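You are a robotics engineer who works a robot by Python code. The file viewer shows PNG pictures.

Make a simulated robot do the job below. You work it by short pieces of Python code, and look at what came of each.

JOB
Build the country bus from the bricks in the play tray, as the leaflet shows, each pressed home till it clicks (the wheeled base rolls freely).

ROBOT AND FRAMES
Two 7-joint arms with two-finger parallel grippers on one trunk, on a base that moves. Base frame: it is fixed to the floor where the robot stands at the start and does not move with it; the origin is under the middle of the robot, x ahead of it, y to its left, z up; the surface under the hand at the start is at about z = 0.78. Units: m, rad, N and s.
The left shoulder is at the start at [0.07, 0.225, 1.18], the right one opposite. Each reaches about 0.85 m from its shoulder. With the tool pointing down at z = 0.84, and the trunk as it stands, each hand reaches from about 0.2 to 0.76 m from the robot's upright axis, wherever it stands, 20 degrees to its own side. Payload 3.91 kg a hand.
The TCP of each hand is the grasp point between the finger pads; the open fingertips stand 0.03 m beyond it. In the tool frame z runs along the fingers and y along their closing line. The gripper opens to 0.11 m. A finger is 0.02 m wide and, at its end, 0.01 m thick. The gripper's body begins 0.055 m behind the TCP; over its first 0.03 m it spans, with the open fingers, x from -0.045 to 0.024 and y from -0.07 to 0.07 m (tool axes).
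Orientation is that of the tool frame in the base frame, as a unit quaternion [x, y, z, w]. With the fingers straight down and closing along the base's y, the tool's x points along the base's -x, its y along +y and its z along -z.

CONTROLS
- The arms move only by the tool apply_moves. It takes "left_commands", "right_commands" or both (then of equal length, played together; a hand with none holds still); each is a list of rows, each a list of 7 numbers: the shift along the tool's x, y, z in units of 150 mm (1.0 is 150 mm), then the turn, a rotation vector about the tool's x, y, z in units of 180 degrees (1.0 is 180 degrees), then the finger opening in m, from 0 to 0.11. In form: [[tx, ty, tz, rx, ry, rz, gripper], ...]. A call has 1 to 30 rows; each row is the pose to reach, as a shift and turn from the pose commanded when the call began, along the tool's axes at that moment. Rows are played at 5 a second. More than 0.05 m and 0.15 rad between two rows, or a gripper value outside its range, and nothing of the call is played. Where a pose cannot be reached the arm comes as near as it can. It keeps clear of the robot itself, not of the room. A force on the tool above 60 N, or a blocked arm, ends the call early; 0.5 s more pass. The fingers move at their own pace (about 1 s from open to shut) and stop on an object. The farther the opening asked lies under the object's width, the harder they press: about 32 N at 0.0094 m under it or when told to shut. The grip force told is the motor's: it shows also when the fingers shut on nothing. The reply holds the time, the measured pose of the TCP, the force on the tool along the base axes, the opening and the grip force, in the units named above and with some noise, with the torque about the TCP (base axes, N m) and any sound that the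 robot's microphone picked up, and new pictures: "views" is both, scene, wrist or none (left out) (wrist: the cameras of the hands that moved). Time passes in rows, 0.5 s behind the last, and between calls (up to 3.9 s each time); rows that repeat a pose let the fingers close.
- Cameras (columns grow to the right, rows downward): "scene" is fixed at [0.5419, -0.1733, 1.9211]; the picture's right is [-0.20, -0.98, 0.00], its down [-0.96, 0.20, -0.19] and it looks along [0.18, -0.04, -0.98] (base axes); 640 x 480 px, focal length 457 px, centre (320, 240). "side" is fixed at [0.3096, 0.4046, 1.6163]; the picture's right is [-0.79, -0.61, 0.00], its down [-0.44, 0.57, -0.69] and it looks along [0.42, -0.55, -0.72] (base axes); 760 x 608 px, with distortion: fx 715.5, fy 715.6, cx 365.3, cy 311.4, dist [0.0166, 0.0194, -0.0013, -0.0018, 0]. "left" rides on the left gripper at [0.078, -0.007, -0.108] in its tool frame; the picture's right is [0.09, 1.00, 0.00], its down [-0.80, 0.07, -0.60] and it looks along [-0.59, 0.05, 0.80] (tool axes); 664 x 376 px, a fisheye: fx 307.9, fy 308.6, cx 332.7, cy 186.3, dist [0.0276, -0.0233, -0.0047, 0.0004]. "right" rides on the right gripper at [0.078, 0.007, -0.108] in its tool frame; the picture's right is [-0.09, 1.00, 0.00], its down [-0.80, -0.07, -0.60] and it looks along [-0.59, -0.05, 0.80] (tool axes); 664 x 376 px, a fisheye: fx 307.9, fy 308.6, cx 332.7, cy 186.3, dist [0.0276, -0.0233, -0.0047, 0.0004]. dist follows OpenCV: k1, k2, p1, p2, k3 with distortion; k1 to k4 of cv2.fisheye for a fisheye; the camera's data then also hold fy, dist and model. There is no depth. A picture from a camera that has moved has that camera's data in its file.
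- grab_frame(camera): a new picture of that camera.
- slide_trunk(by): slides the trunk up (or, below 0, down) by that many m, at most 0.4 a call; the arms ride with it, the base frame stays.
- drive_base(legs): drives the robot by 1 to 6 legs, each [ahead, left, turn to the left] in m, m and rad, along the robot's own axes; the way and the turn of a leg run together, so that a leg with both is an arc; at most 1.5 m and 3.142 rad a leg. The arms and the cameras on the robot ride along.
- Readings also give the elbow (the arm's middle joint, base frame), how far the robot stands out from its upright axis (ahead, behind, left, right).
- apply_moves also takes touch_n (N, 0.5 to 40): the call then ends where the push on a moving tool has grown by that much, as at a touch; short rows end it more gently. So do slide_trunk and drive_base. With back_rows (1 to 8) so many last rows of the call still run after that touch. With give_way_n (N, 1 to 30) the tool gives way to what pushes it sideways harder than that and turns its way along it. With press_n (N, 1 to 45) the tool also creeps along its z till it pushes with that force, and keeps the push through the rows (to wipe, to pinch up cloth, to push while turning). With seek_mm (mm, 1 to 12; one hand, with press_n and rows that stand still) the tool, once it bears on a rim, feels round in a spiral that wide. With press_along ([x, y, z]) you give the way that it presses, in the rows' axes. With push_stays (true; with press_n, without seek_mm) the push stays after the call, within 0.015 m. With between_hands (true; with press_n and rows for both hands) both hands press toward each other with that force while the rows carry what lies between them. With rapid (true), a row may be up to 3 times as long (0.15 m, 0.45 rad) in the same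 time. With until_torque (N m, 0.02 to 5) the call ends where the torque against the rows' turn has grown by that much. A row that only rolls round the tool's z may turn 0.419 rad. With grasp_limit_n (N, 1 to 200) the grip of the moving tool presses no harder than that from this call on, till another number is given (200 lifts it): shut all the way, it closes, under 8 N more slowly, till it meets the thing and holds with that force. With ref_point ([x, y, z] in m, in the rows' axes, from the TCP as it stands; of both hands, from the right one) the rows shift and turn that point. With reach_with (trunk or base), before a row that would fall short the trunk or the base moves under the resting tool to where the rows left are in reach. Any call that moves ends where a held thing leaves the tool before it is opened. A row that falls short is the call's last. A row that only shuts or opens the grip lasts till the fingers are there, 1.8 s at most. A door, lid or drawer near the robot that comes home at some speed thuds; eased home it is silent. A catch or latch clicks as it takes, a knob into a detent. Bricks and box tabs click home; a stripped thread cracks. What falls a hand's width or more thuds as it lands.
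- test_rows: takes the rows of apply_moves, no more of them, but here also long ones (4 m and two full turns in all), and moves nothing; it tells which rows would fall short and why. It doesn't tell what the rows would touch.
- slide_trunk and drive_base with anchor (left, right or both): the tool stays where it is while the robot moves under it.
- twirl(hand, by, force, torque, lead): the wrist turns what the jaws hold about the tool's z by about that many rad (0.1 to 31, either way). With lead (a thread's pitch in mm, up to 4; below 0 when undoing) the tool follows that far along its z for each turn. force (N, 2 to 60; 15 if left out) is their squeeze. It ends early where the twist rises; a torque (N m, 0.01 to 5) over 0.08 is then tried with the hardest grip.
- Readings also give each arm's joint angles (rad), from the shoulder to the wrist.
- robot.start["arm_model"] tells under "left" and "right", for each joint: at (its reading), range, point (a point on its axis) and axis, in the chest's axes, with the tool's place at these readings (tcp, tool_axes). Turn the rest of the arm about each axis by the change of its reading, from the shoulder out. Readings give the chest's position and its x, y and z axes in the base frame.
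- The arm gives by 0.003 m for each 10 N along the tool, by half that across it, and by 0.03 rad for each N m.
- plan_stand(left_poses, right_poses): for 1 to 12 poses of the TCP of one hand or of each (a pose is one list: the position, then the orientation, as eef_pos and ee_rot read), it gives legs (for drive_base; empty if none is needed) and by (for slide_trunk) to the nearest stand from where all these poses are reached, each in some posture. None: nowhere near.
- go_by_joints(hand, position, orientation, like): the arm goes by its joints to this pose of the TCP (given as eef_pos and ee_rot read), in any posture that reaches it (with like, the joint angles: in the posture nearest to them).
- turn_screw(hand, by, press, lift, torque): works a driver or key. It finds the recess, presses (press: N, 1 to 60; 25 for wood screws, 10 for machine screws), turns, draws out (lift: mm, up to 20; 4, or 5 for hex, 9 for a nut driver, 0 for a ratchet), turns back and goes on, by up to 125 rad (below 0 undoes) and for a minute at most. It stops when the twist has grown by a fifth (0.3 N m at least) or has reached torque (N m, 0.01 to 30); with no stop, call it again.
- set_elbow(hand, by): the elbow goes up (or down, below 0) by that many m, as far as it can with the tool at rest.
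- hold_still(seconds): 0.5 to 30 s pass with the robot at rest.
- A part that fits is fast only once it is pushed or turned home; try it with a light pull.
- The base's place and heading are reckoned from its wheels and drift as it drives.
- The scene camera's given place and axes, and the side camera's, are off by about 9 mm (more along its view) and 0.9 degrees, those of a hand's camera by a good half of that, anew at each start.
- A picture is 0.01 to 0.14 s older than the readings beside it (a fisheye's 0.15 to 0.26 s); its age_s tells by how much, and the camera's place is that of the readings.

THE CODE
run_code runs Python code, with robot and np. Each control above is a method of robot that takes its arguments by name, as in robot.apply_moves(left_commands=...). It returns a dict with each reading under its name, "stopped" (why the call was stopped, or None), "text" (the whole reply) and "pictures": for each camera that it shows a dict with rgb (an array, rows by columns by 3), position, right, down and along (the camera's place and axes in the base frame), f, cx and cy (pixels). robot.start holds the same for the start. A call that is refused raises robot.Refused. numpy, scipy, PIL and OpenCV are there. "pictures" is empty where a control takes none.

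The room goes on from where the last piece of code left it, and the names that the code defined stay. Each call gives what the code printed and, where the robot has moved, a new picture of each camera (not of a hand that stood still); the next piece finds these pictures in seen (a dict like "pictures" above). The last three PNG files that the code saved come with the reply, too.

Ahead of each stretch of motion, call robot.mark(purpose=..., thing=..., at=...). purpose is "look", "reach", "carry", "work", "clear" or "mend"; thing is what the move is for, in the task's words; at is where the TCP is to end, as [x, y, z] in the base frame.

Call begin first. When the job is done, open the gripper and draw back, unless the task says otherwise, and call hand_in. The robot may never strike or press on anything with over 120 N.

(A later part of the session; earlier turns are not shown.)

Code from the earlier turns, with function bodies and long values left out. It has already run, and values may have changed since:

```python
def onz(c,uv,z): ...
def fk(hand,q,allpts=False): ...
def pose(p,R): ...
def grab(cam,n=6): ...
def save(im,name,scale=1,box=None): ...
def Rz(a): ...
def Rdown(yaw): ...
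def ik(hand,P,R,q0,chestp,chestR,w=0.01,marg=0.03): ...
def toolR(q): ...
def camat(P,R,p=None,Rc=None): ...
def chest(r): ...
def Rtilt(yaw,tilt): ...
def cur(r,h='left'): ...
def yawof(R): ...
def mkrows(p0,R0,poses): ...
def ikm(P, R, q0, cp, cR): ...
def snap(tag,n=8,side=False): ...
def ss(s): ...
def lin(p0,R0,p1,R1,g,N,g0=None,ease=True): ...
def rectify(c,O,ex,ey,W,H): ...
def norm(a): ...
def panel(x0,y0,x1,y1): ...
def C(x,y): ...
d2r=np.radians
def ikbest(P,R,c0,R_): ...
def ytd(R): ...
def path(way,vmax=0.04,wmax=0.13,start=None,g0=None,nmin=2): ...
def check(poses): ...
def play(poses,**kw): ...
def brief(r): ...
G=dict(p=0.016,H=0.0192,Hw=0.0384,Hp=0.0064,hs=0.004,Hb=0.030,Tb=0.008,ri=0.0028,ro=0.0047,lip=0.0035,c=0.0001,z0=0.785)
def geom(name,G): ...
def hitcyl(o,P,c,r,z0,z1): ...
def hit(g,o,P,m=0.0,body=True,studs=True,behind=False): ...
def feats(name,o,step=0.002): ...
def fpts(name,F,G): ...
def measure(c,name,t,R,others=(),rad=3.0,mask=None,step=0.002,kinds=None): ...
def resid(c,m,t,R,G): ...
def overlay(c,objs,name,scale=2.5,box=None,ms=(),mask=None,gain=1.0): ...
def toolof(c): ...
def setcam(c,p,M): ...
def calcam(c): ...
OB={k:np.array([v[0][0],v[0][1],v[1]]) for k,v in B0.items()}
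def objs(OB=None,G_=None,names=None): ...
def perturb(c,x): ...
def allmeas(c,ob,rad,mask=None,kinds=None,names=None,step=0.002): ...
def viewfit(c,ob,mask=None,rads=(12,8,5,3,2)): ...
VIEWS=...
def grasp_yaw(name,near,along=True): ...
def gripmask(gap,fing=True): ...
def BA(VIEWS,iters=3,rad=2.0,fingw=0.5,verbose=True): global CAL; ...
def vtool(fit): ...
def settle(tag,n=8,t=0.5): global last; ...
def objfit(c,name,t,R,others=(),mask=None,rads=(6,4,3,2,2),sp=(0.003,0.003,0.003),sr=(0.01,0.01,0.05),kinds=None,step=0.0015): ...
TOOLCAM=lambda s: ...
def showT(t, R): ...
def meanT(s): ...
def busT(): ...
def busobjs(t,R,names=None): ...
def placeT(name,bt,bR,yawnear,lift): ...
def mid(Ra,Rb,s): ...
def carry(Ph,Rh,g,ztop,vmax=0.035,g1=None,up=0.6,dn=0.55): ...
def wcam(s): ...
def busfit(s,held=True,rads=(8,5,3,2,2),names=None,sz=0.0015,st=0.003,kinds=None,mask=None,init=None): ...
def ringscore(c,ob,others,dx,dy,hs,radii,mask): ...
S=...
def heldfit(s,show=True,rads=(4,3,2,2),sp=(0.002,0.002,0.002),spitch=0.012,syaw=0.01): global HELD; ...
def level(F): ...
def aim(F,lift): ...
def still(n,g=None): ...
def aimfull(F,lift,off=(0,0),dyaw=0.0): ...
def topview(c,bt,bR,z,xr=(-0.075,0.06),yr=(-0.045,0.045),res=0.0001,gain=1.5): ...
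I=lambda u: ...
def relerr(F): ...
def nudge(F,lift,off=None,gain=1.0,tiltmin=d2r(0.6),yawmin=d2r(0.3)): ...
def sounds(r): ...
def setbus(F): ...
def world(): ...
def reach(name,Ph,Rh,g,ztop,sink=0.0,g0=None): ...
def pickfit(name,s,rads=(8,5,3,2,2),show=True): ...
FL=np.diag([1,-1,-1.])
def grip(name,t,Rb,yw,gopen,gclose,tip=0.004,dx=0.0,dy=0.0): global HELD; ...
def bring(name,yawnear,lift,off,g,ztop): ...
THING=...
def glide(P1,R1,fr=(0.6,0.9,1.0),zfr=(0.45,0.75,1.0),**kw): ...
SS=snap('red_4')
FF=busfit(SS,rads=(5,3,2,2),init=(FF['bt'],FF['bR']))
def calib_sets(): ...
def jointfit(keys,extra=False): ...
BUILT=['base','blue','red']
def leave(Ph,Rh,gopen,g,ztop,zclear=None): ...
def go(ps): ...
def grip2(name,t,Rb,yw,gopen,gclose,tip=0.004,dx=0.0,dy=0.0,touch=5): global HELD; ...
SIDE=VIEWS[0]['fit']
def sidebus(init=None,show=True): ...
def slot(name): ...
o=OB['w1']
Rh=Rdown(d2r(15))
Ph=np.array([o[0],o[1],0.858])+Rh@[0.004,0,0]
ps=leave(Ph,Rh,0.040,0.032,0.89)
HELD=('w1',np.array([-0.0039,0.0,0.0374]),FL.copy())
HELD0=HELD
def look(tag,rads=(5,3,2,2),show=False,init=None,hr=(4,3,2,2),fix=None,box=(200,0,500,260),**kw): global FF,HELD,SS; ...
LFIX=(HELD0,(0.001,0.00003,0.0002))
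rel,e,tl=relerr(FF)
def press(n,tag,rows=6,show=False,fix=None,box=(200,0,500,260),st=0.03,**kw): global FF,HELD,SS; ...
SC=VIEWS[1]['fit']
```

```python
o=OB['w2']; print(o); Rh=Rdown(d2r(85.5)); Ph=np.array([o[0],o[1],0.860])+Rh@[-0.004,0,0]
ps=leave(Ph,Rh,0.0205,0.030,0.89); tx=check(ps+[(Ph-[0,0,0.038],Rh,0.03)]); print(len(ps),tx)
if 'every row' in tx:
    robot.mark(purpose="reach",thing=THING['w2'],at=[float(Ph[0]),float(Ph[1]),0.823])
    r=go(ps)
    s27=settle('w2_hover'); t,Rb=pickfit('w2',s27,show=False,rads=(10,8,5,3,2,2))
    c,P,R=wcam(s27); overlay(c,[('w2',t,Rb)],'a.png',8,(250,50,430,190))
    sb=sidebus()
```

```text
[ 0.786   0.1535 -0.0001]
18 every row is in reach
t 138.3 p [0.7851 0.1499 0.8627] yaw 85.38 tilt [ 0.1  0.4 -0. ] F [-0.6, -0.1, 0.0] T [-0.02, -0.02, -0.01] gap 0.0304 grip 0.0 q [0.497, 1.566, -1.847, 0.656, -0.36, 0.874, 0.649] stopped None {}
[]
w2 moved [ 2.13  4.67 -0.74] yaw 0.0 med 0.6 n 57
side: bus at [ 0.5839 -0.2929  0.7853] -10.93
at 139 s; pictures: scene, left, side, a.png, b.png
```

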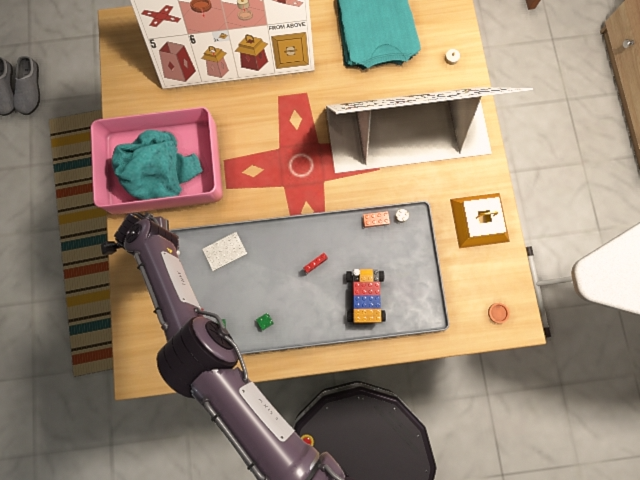

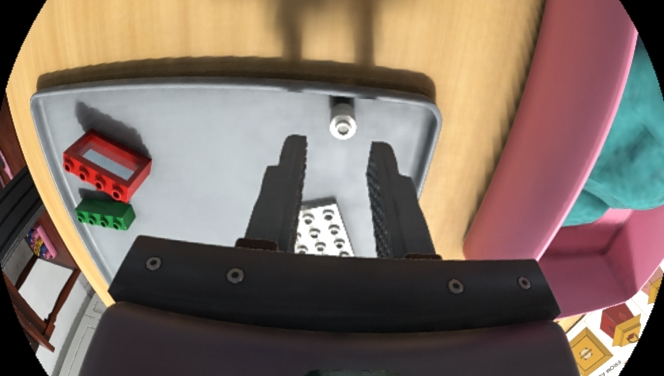

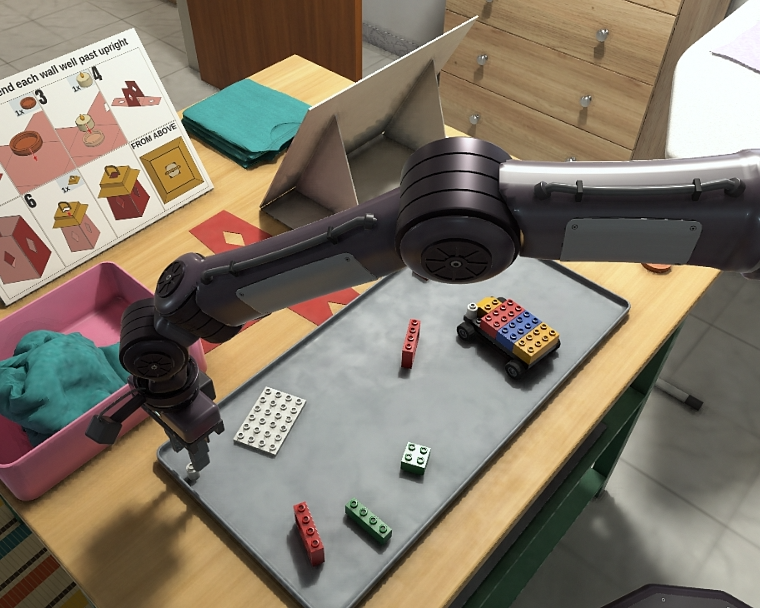

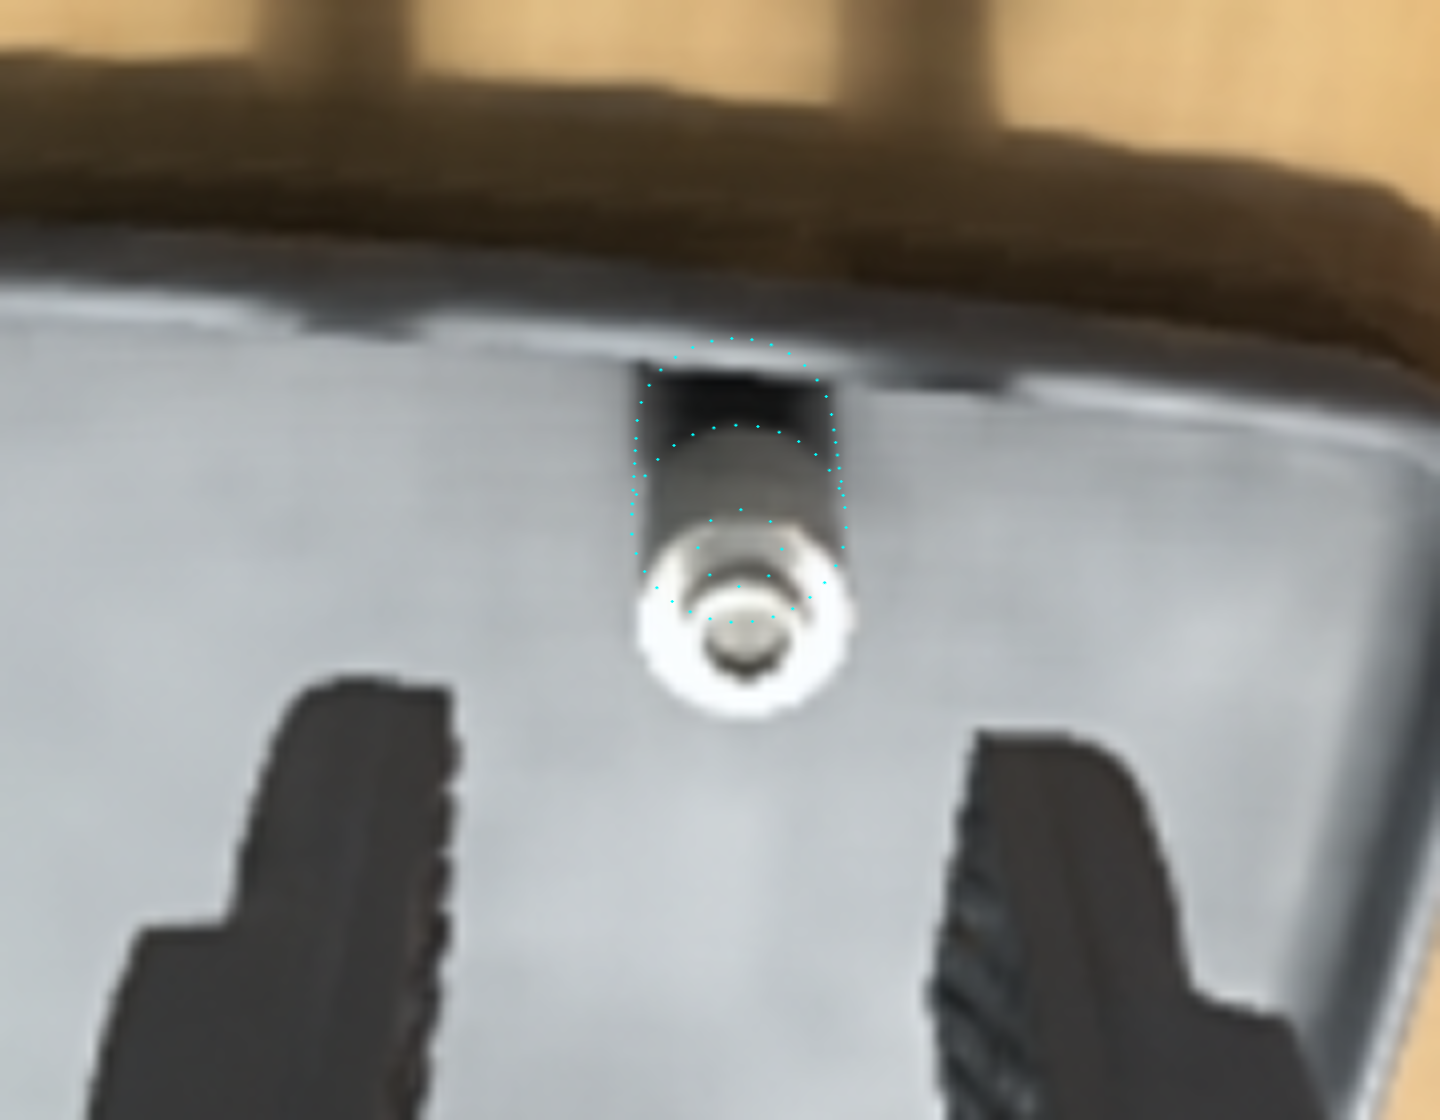

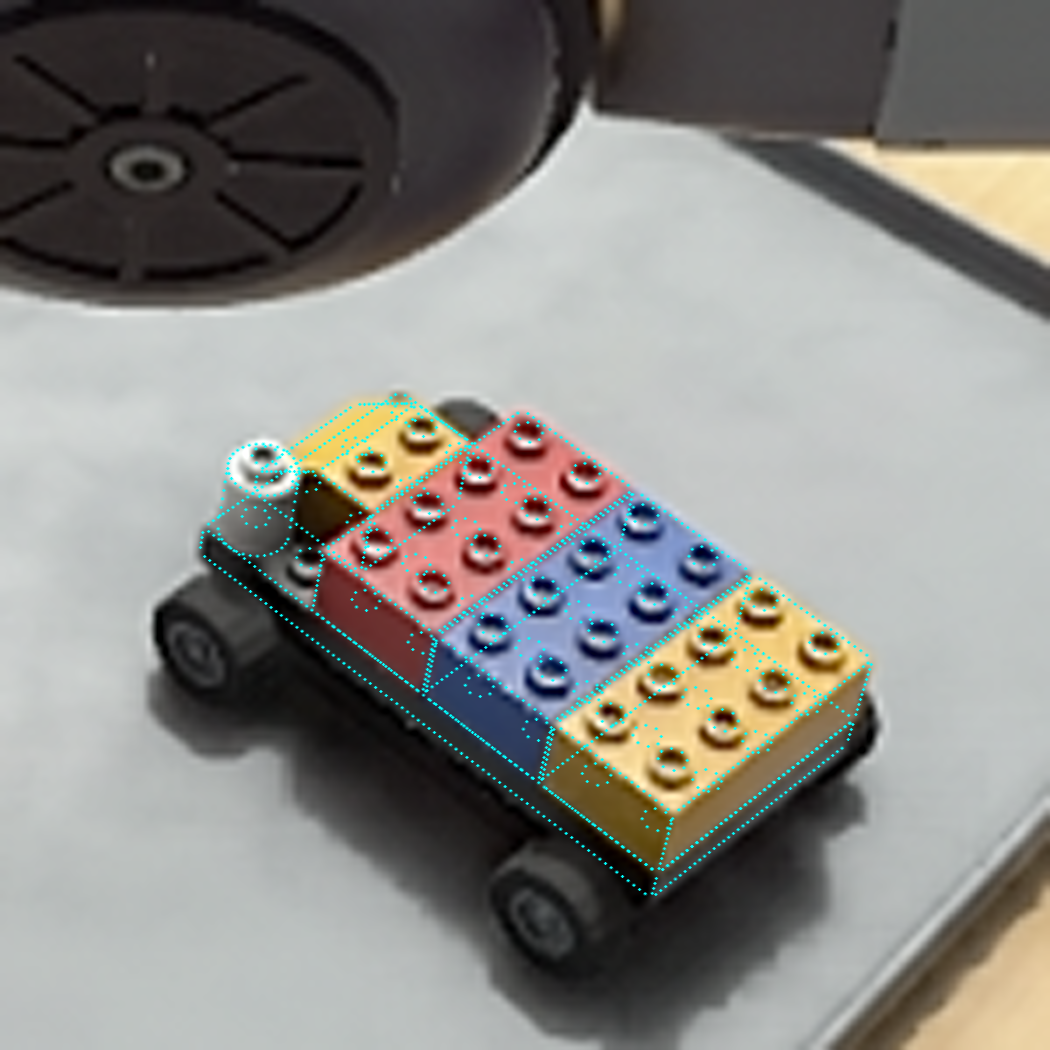

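```python
OB['w2'][:2]=onz(c,(np.array([745,618])+0.5)/8-0.5+[250,50],G['z0']+G['H'])[0][:2]
t,Rb=pickfit('w2',s27,show=False,rads=(2,2,2)); print(t)
overlay(c,[('w2',t,Rb)],'a.png',8,(250,50,430,190))
keep={k:OB[k].copy() for k in('g14','win2')}
for k in keep: pickfit(k,s27,show=False); OB[k]=keep[k]
print(onz(c,(np.array([(600,362),(860,382)])+0.5)/8-0.5+[250,50],G['z0']+0.011))
```

```text
w2 moved [-0.04  0.05  0.29] yaw -0.0 med 0.21 n 59
[0.7887 0.1513 0.7856]
g14 moved [ 2.83 -2.18 -1.44] yaw 0.24 med 0.23 n 145
win2 moved [ 1.75 -3.15  3.21] yaw -0.49 med 0.15 n 163
[[0.7782 0.1678 0.7963]
 [0.7968 0.1666 0.7963]]
at 139 s; pictures: a.png
```

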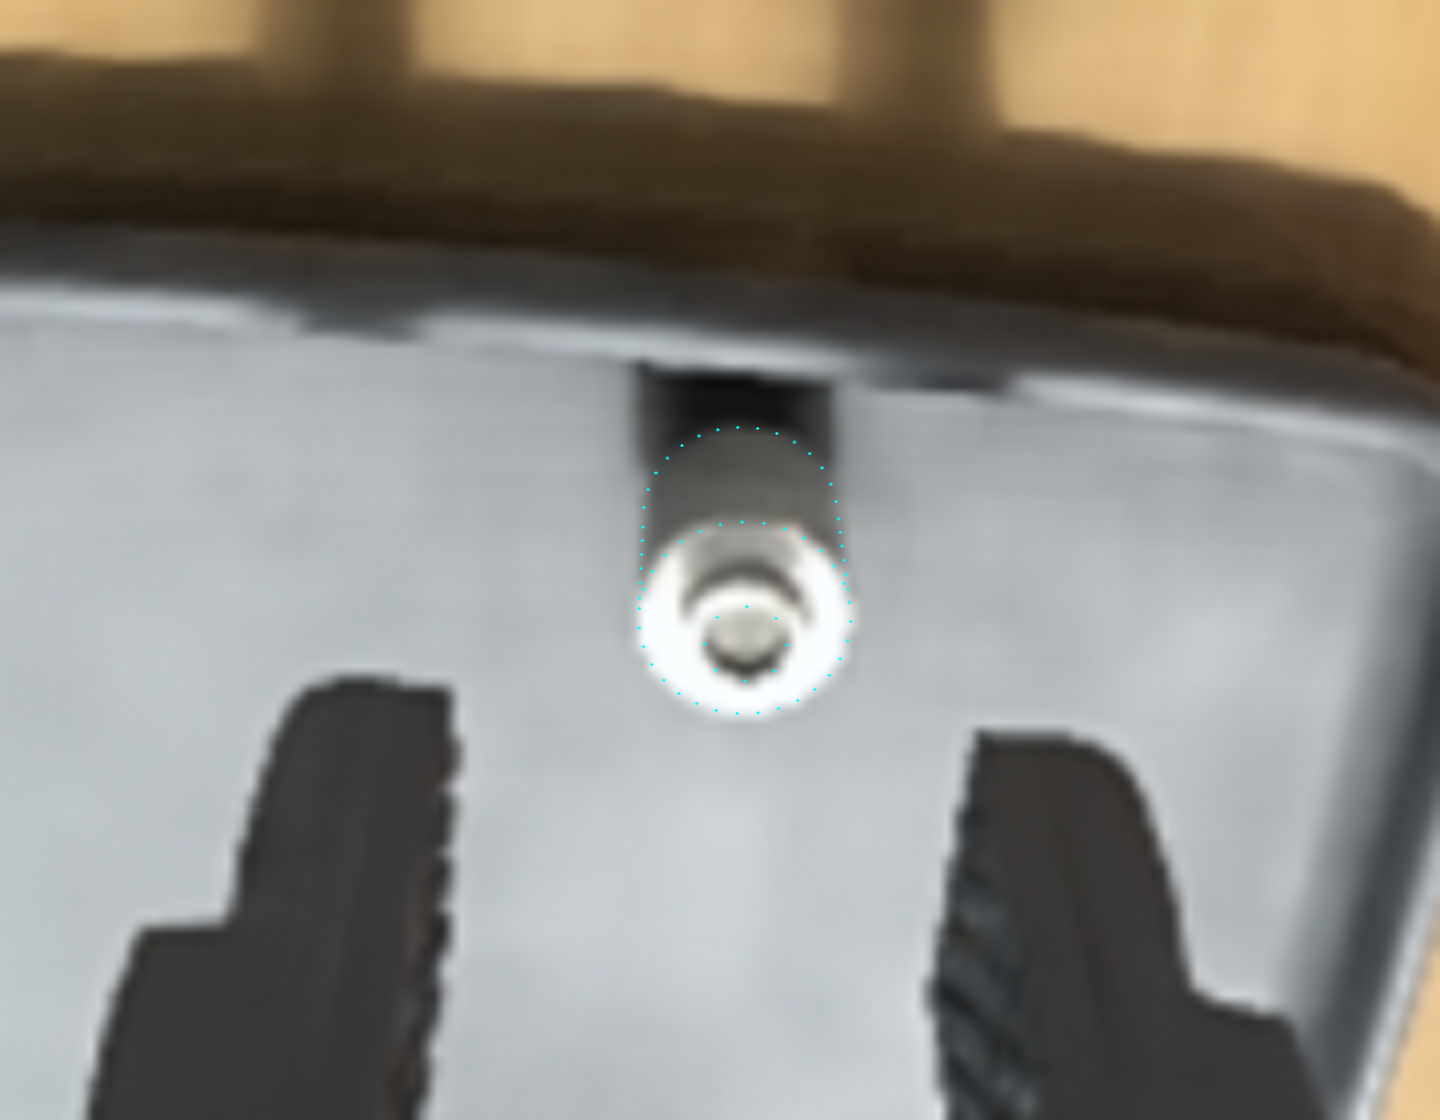

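```python
OB['base']=np.r_[sb[0][:2]+[0.0005,-0.0025],yawof(sb[1])]
r=grip('w2',t,Rb,d2r(85.5),0.026,0.0,tip=0.0082,dx=-0.004)
s28=snap('w2_grip'); HELD=('w2',HELD[1],FL.copy()); m=heldfit(s28,sp=(0.0015,0.00003,0.0005)); overlay(TOOLCAM(s28),[HELD],'b.png',10,(290,105,400,200),ms=[m])
if 0.012<r['left_finger_gap']<0.017:
    HELD0=HELD; LFIX=(HELD0,(0.0005,0.00003,0.0002))
    r=bring('w2',yawof(busT()[1])+np.pi/2,0.027,(0.0,-0.002),0.0,0.905)
    F=look('w2_1',rads=(7,5,3,2,2),show=True,fix=LFIX,box=(130,20,430,260))
```

```text
t 140.8 p [0.787  0.1475 0.8233] yaw 85.79 tilt [ 0.08 -0.08  0.  ] F [0.4, -0.9, -0.4] T [-0.03, -0.02, 0.03] gap 0.0145 grip 32.1 q [0.257, 1.41, -1.782, 0.48, -0.077, 0.935, 0.909] stopped None {}
[]
held t(mm) [ 4.91  0.   38.1 ] yaw 0.00 tilt -0.13 -0.16 med 0.38 sd [0.24 0.03 0.43]
t 144.7 p [ 0.6343 -0.3355  0.8807] yaw 79.45 tilt [-0.15  0.18  0.  ] F [0.9, 0.2, 0.9] T [0.0, -0.01, 0.02] gap 0.0145 grip 32.0 q [0.986, 1.278, -1.285, 1.583, -1.293, -0.168, 1.084] stopped None {}
[]
F [-0.2, -0.26, 0.16] []
held t(mm) [ 4.94  0.   38.08] yaw 0.00 tilt -0.07 0.11 med 0.48 sd [0.16 0.03 0.19]
bus shift [-0.19 -0.53 -1.28] [ 0.17 -0.26 -0.06] sd [0.08 0.1  0.11] n {'base': 8, 'blue': 93, 'red': 118, 'yellow': 113, 'slope': 82, 'w1': 54} med 0.11
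held - slot (bus axes, mm) [ 2.2  -0.61 27.22] yaw 0.43 tilt [-0.06  0.26]
at 145 s; pictures: scene, left, side, b.png, a.png
```

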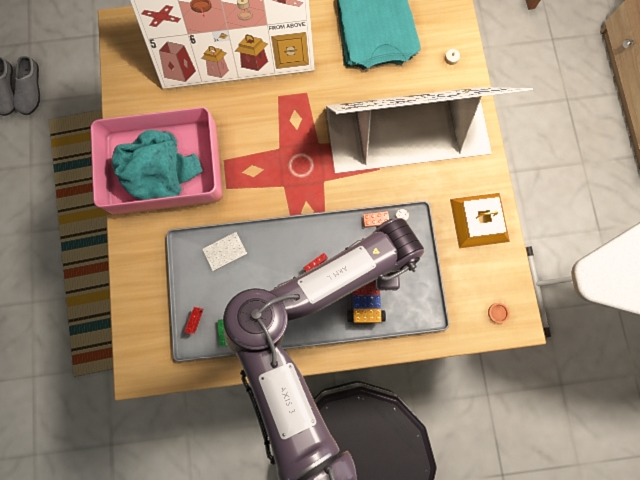

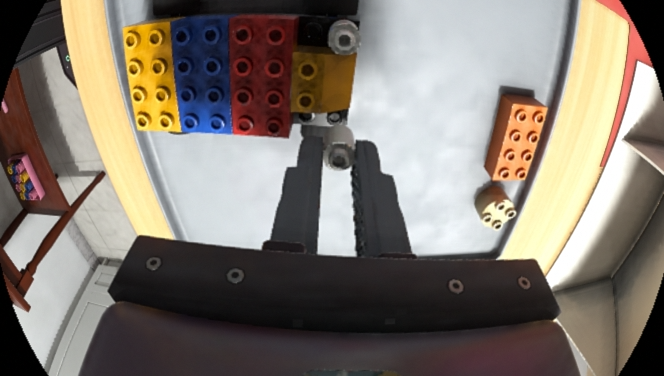

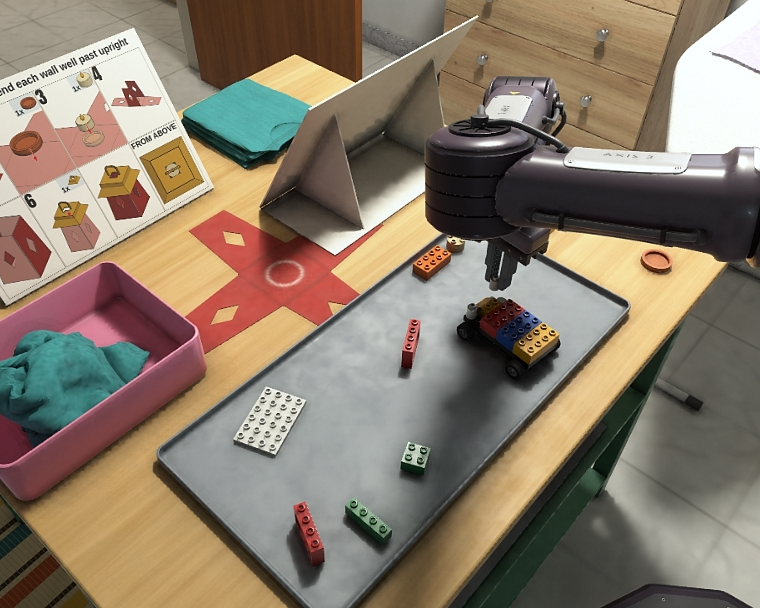

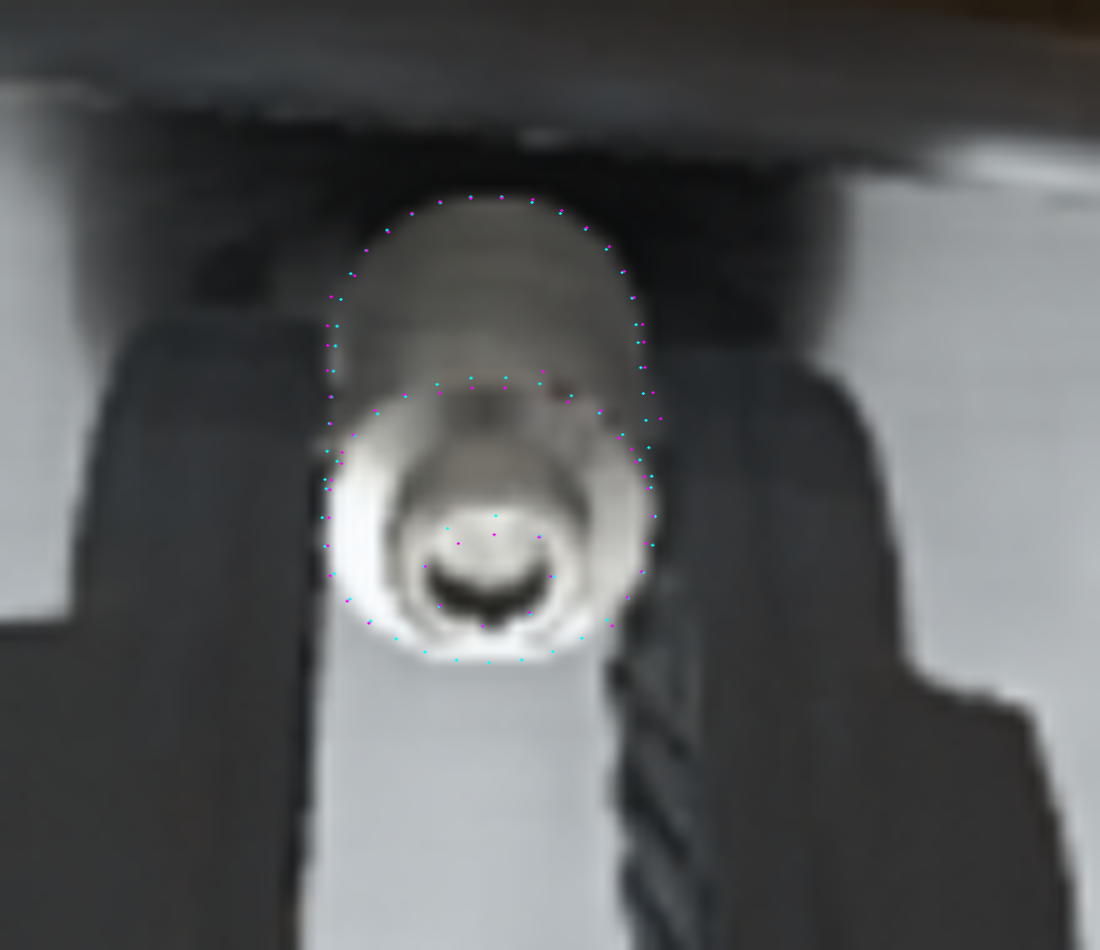

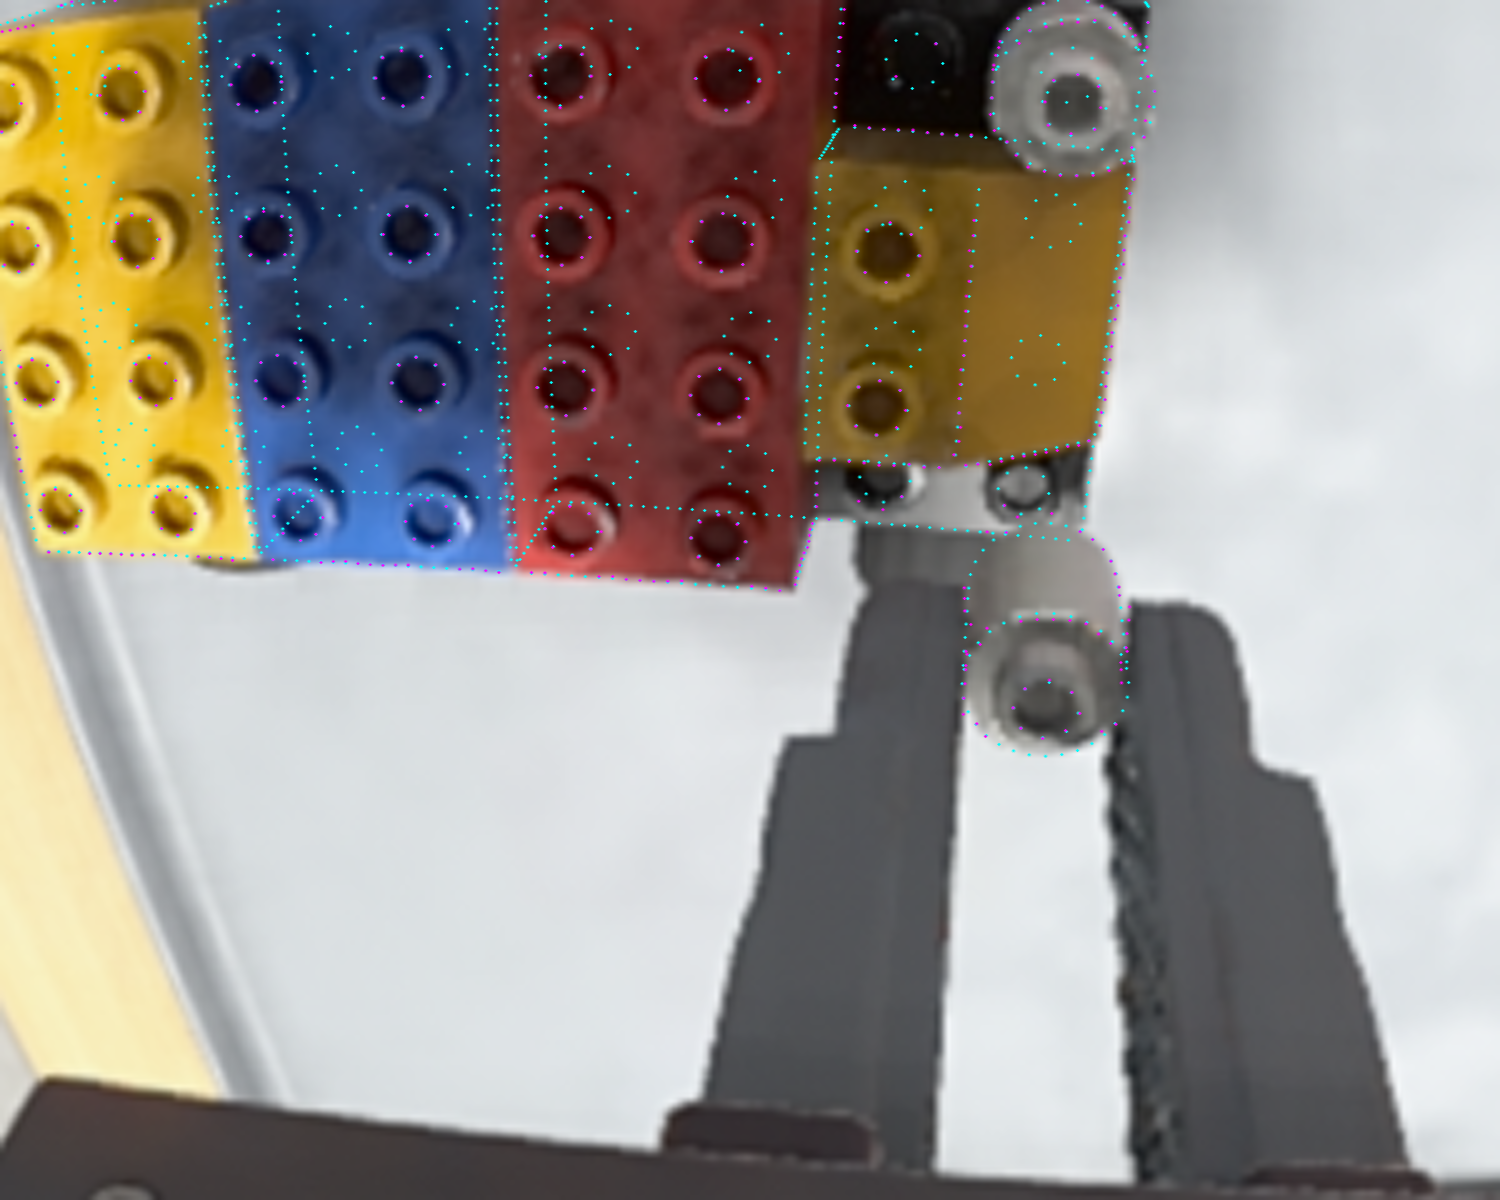

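```python
LFIX=(('w2',np.array([0.00485,0,0.0381]),FL.copy()),(0.00003,0.00003,0.00003))
glide(*nudge(FF,0.0075,off=(0.0,-0.0011)),fr=(0.8,1,1),zfr=(0.35,0.75,1))
F=look('w2_2',init=(FF['bt'],FF['bR']),fix=LFIX)
rel,e,tl=relerr(FF)
if np.abs(rel[:2]).max()<0.002:
    robot.mark(purpose="work",thing=THING['w2'],at=[float(x) for x in placeT('w2',*busT(),d2r(79),0)[0]])
    glide(*nudge(FF,0.0028,off=(-0.0001,-0.0001)),fr=(1,1),zfr=(0.45,1))
    F=look('w2_3',init=(FF['bt'],FF['bR']),show=True,fix=LFIX,box=(130,0,430,240),st=0.01)
```

```text
F [0.04, -0.31, 0.04] []
held t(mm) [ 4.85  0.01 38.1 ] yaw -0.00 tilt -0.04 0.13 med 0.53 sd [0.03 0.03 0.03]
bus shift [ 0.09 -0.86  0.29] [ 0.04 -0.1   0.06] sd [0.07 0.09 0.09] n {'blue': 91, 'red': 115, 'yellow': 112, 'slope': 76, 'w1': 52} med 0.11
held - slot (bus axes, mm) [ 0.16 -1.67  7.66] yaw 0.37 tilt [-0.02  0.4 ]
F [0.46, 0.54, 2.61] []
held t(mm) [ 4.85  0.   38.1 ] yaw -0.00 tilt -0.06 0.07 med 0.58 sd [0.03 0.03 0.03]
bus shift [ 0.74 -0.47  0.15] [ 0.09 -0.09 -0.01] sd [0.08 0.11 0.09] n {'blue': 90, 'red': 107, 'yellow': 114, 'slope': 63, 'w1': 51} med 0.11
held - slot (bus axes, mm) [-0.19  0.15  3.46] yaw 0.41 tilt [-0.01  0.39]
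at 148 s; pictures: scene, left, side, a.png
```

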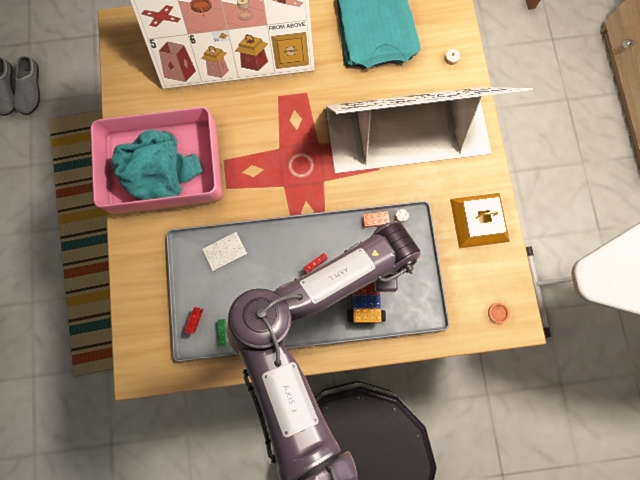

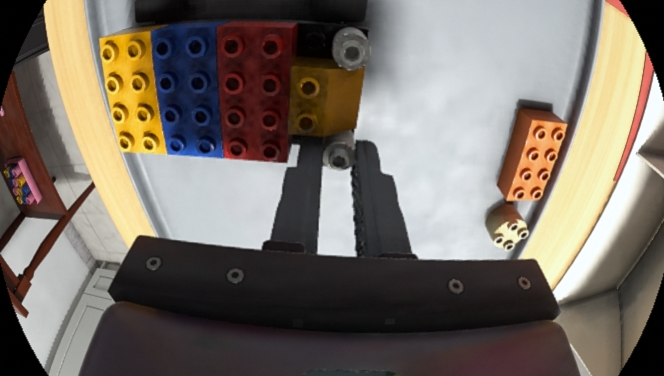

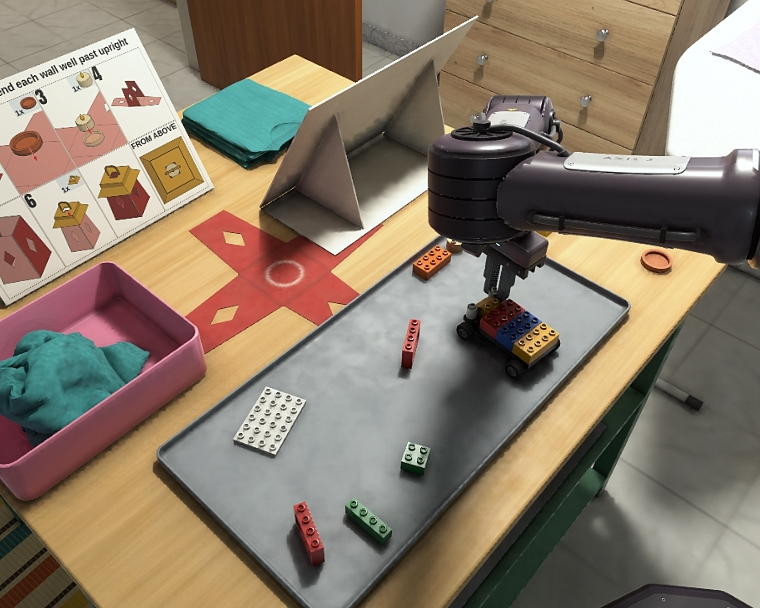

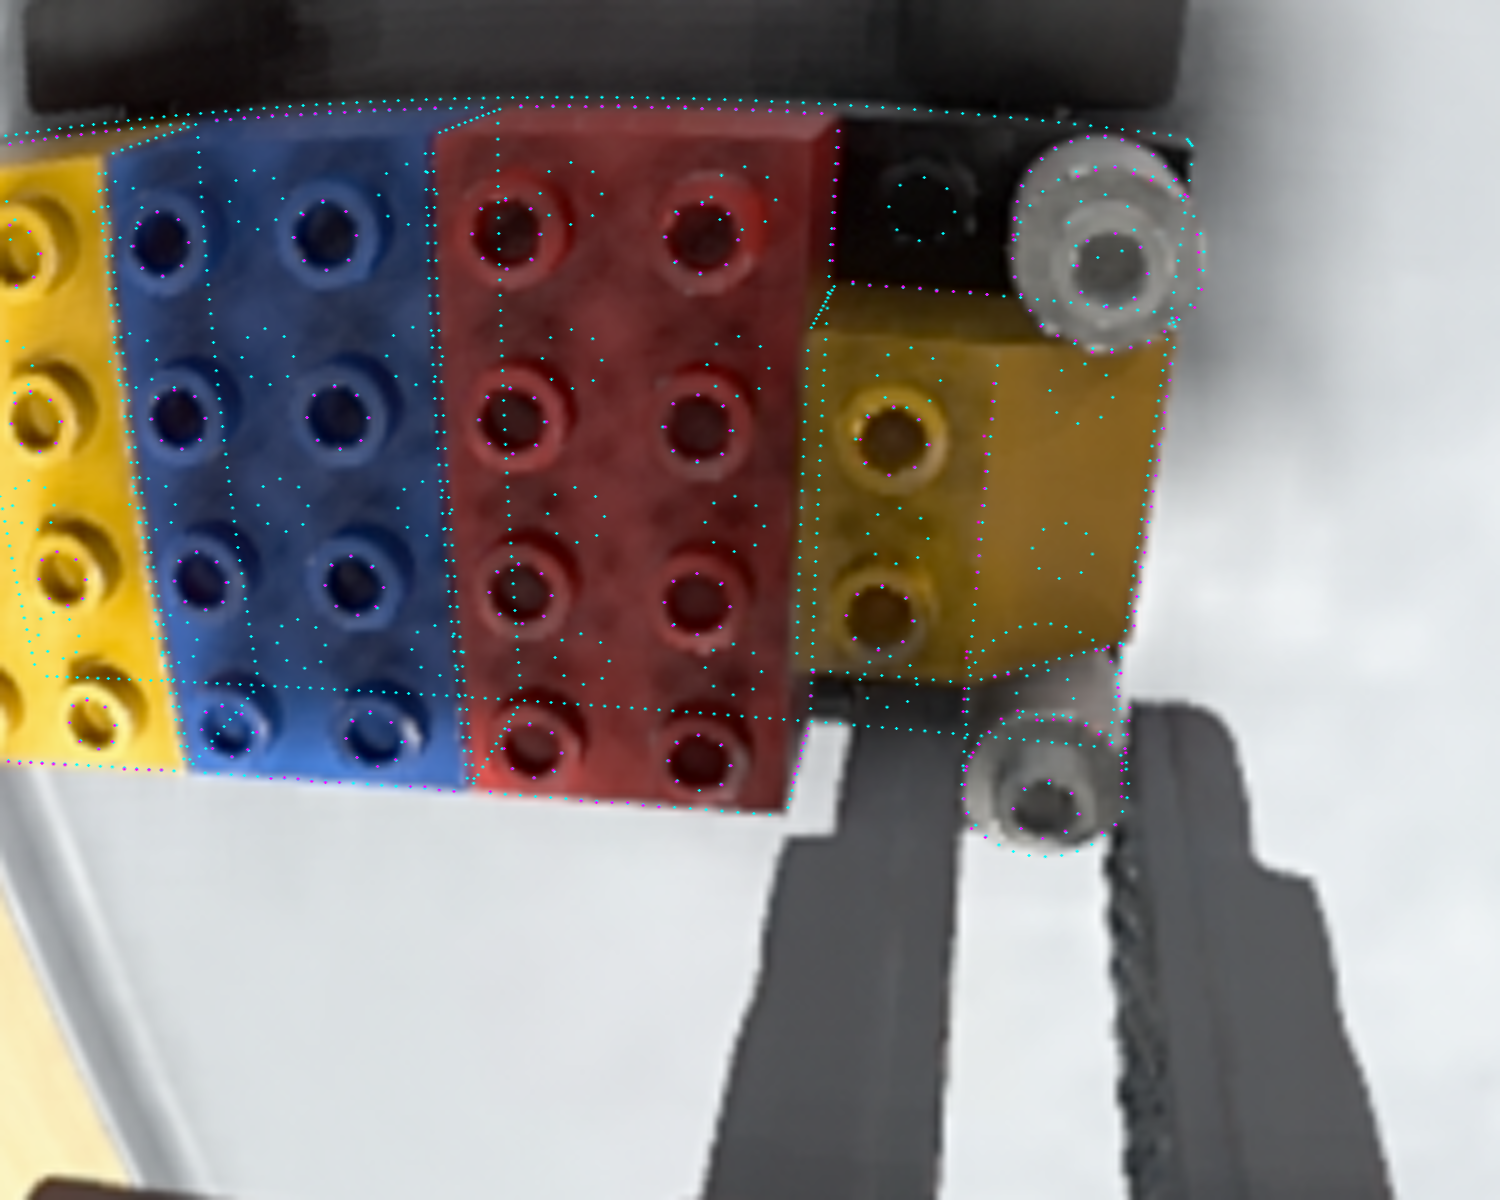

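```python
r=press(9,'w2_4',rows=4,fix=LFIX)
```

```text
t 149.0 p [ 0.6313 -0.3354  0.8551] yaw 79.45 tilt [-0.13  0.34  0.  ] F [0.1, 1.5, 7.6] T [0.06, 0.01, -0.01] gap 0.0145 grip 32.2 q [0.939, 1.25, -1.304, 1.541, -1.227, -0.183, 1.061] stopped None {'heard': 'click'}
['heard: click'] [0.27, 0.62, 3.93]
held t(mm) [ 4.85  0.01 38.1 ] yaw 0.00 tilt 0.01 0.17 med 0.54 sd [0.03 0.03 0.03]
bus shift [-1.3   0.69  0.06] [ 0.02 -0.   -0.04] sd [0.08 0.11 0.09] n {'blue': 90, 'red': 106, 'yellow': 111, 'slope': 61, 'w1': 50} med 0.1
held - slot (bus axes, mm) [-0.19  0.19  0.71] yaw 0.4 tilt [0.07 0.51]
at 149 s; pictures: scene, side
```

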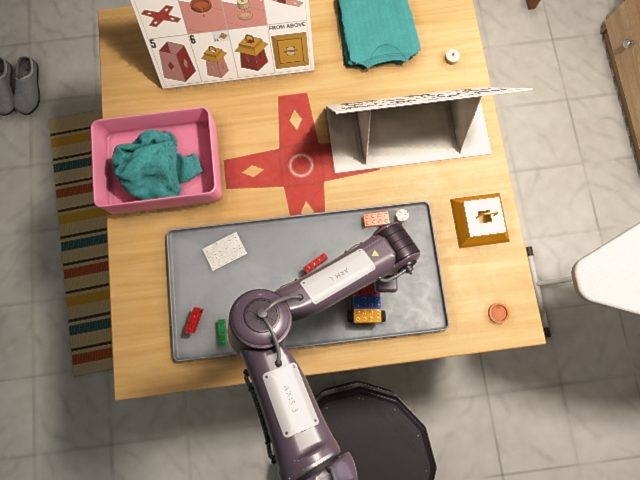

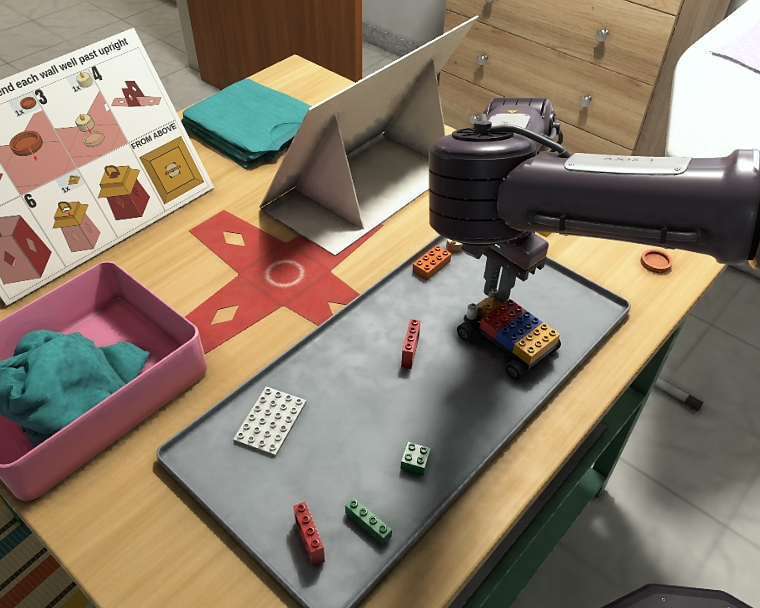

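```python
import inspect
from PIL import Image
c1,_=grab('side',3); c2,_=grab('scene',3)
Image.fromarray(np.clip(c1['rgb'],0,255).astype(np.uint8)).resize((1520,1216),Image.LANCZOS).save('a.png')
Image.fromarray(np.clip(c2['rgb'],0,255).astype(np.uint8)).resize((1280,960),Image.LANCZOS).save('b.png')
```

```text
at 149 s; pictures: a.png, b.png
```

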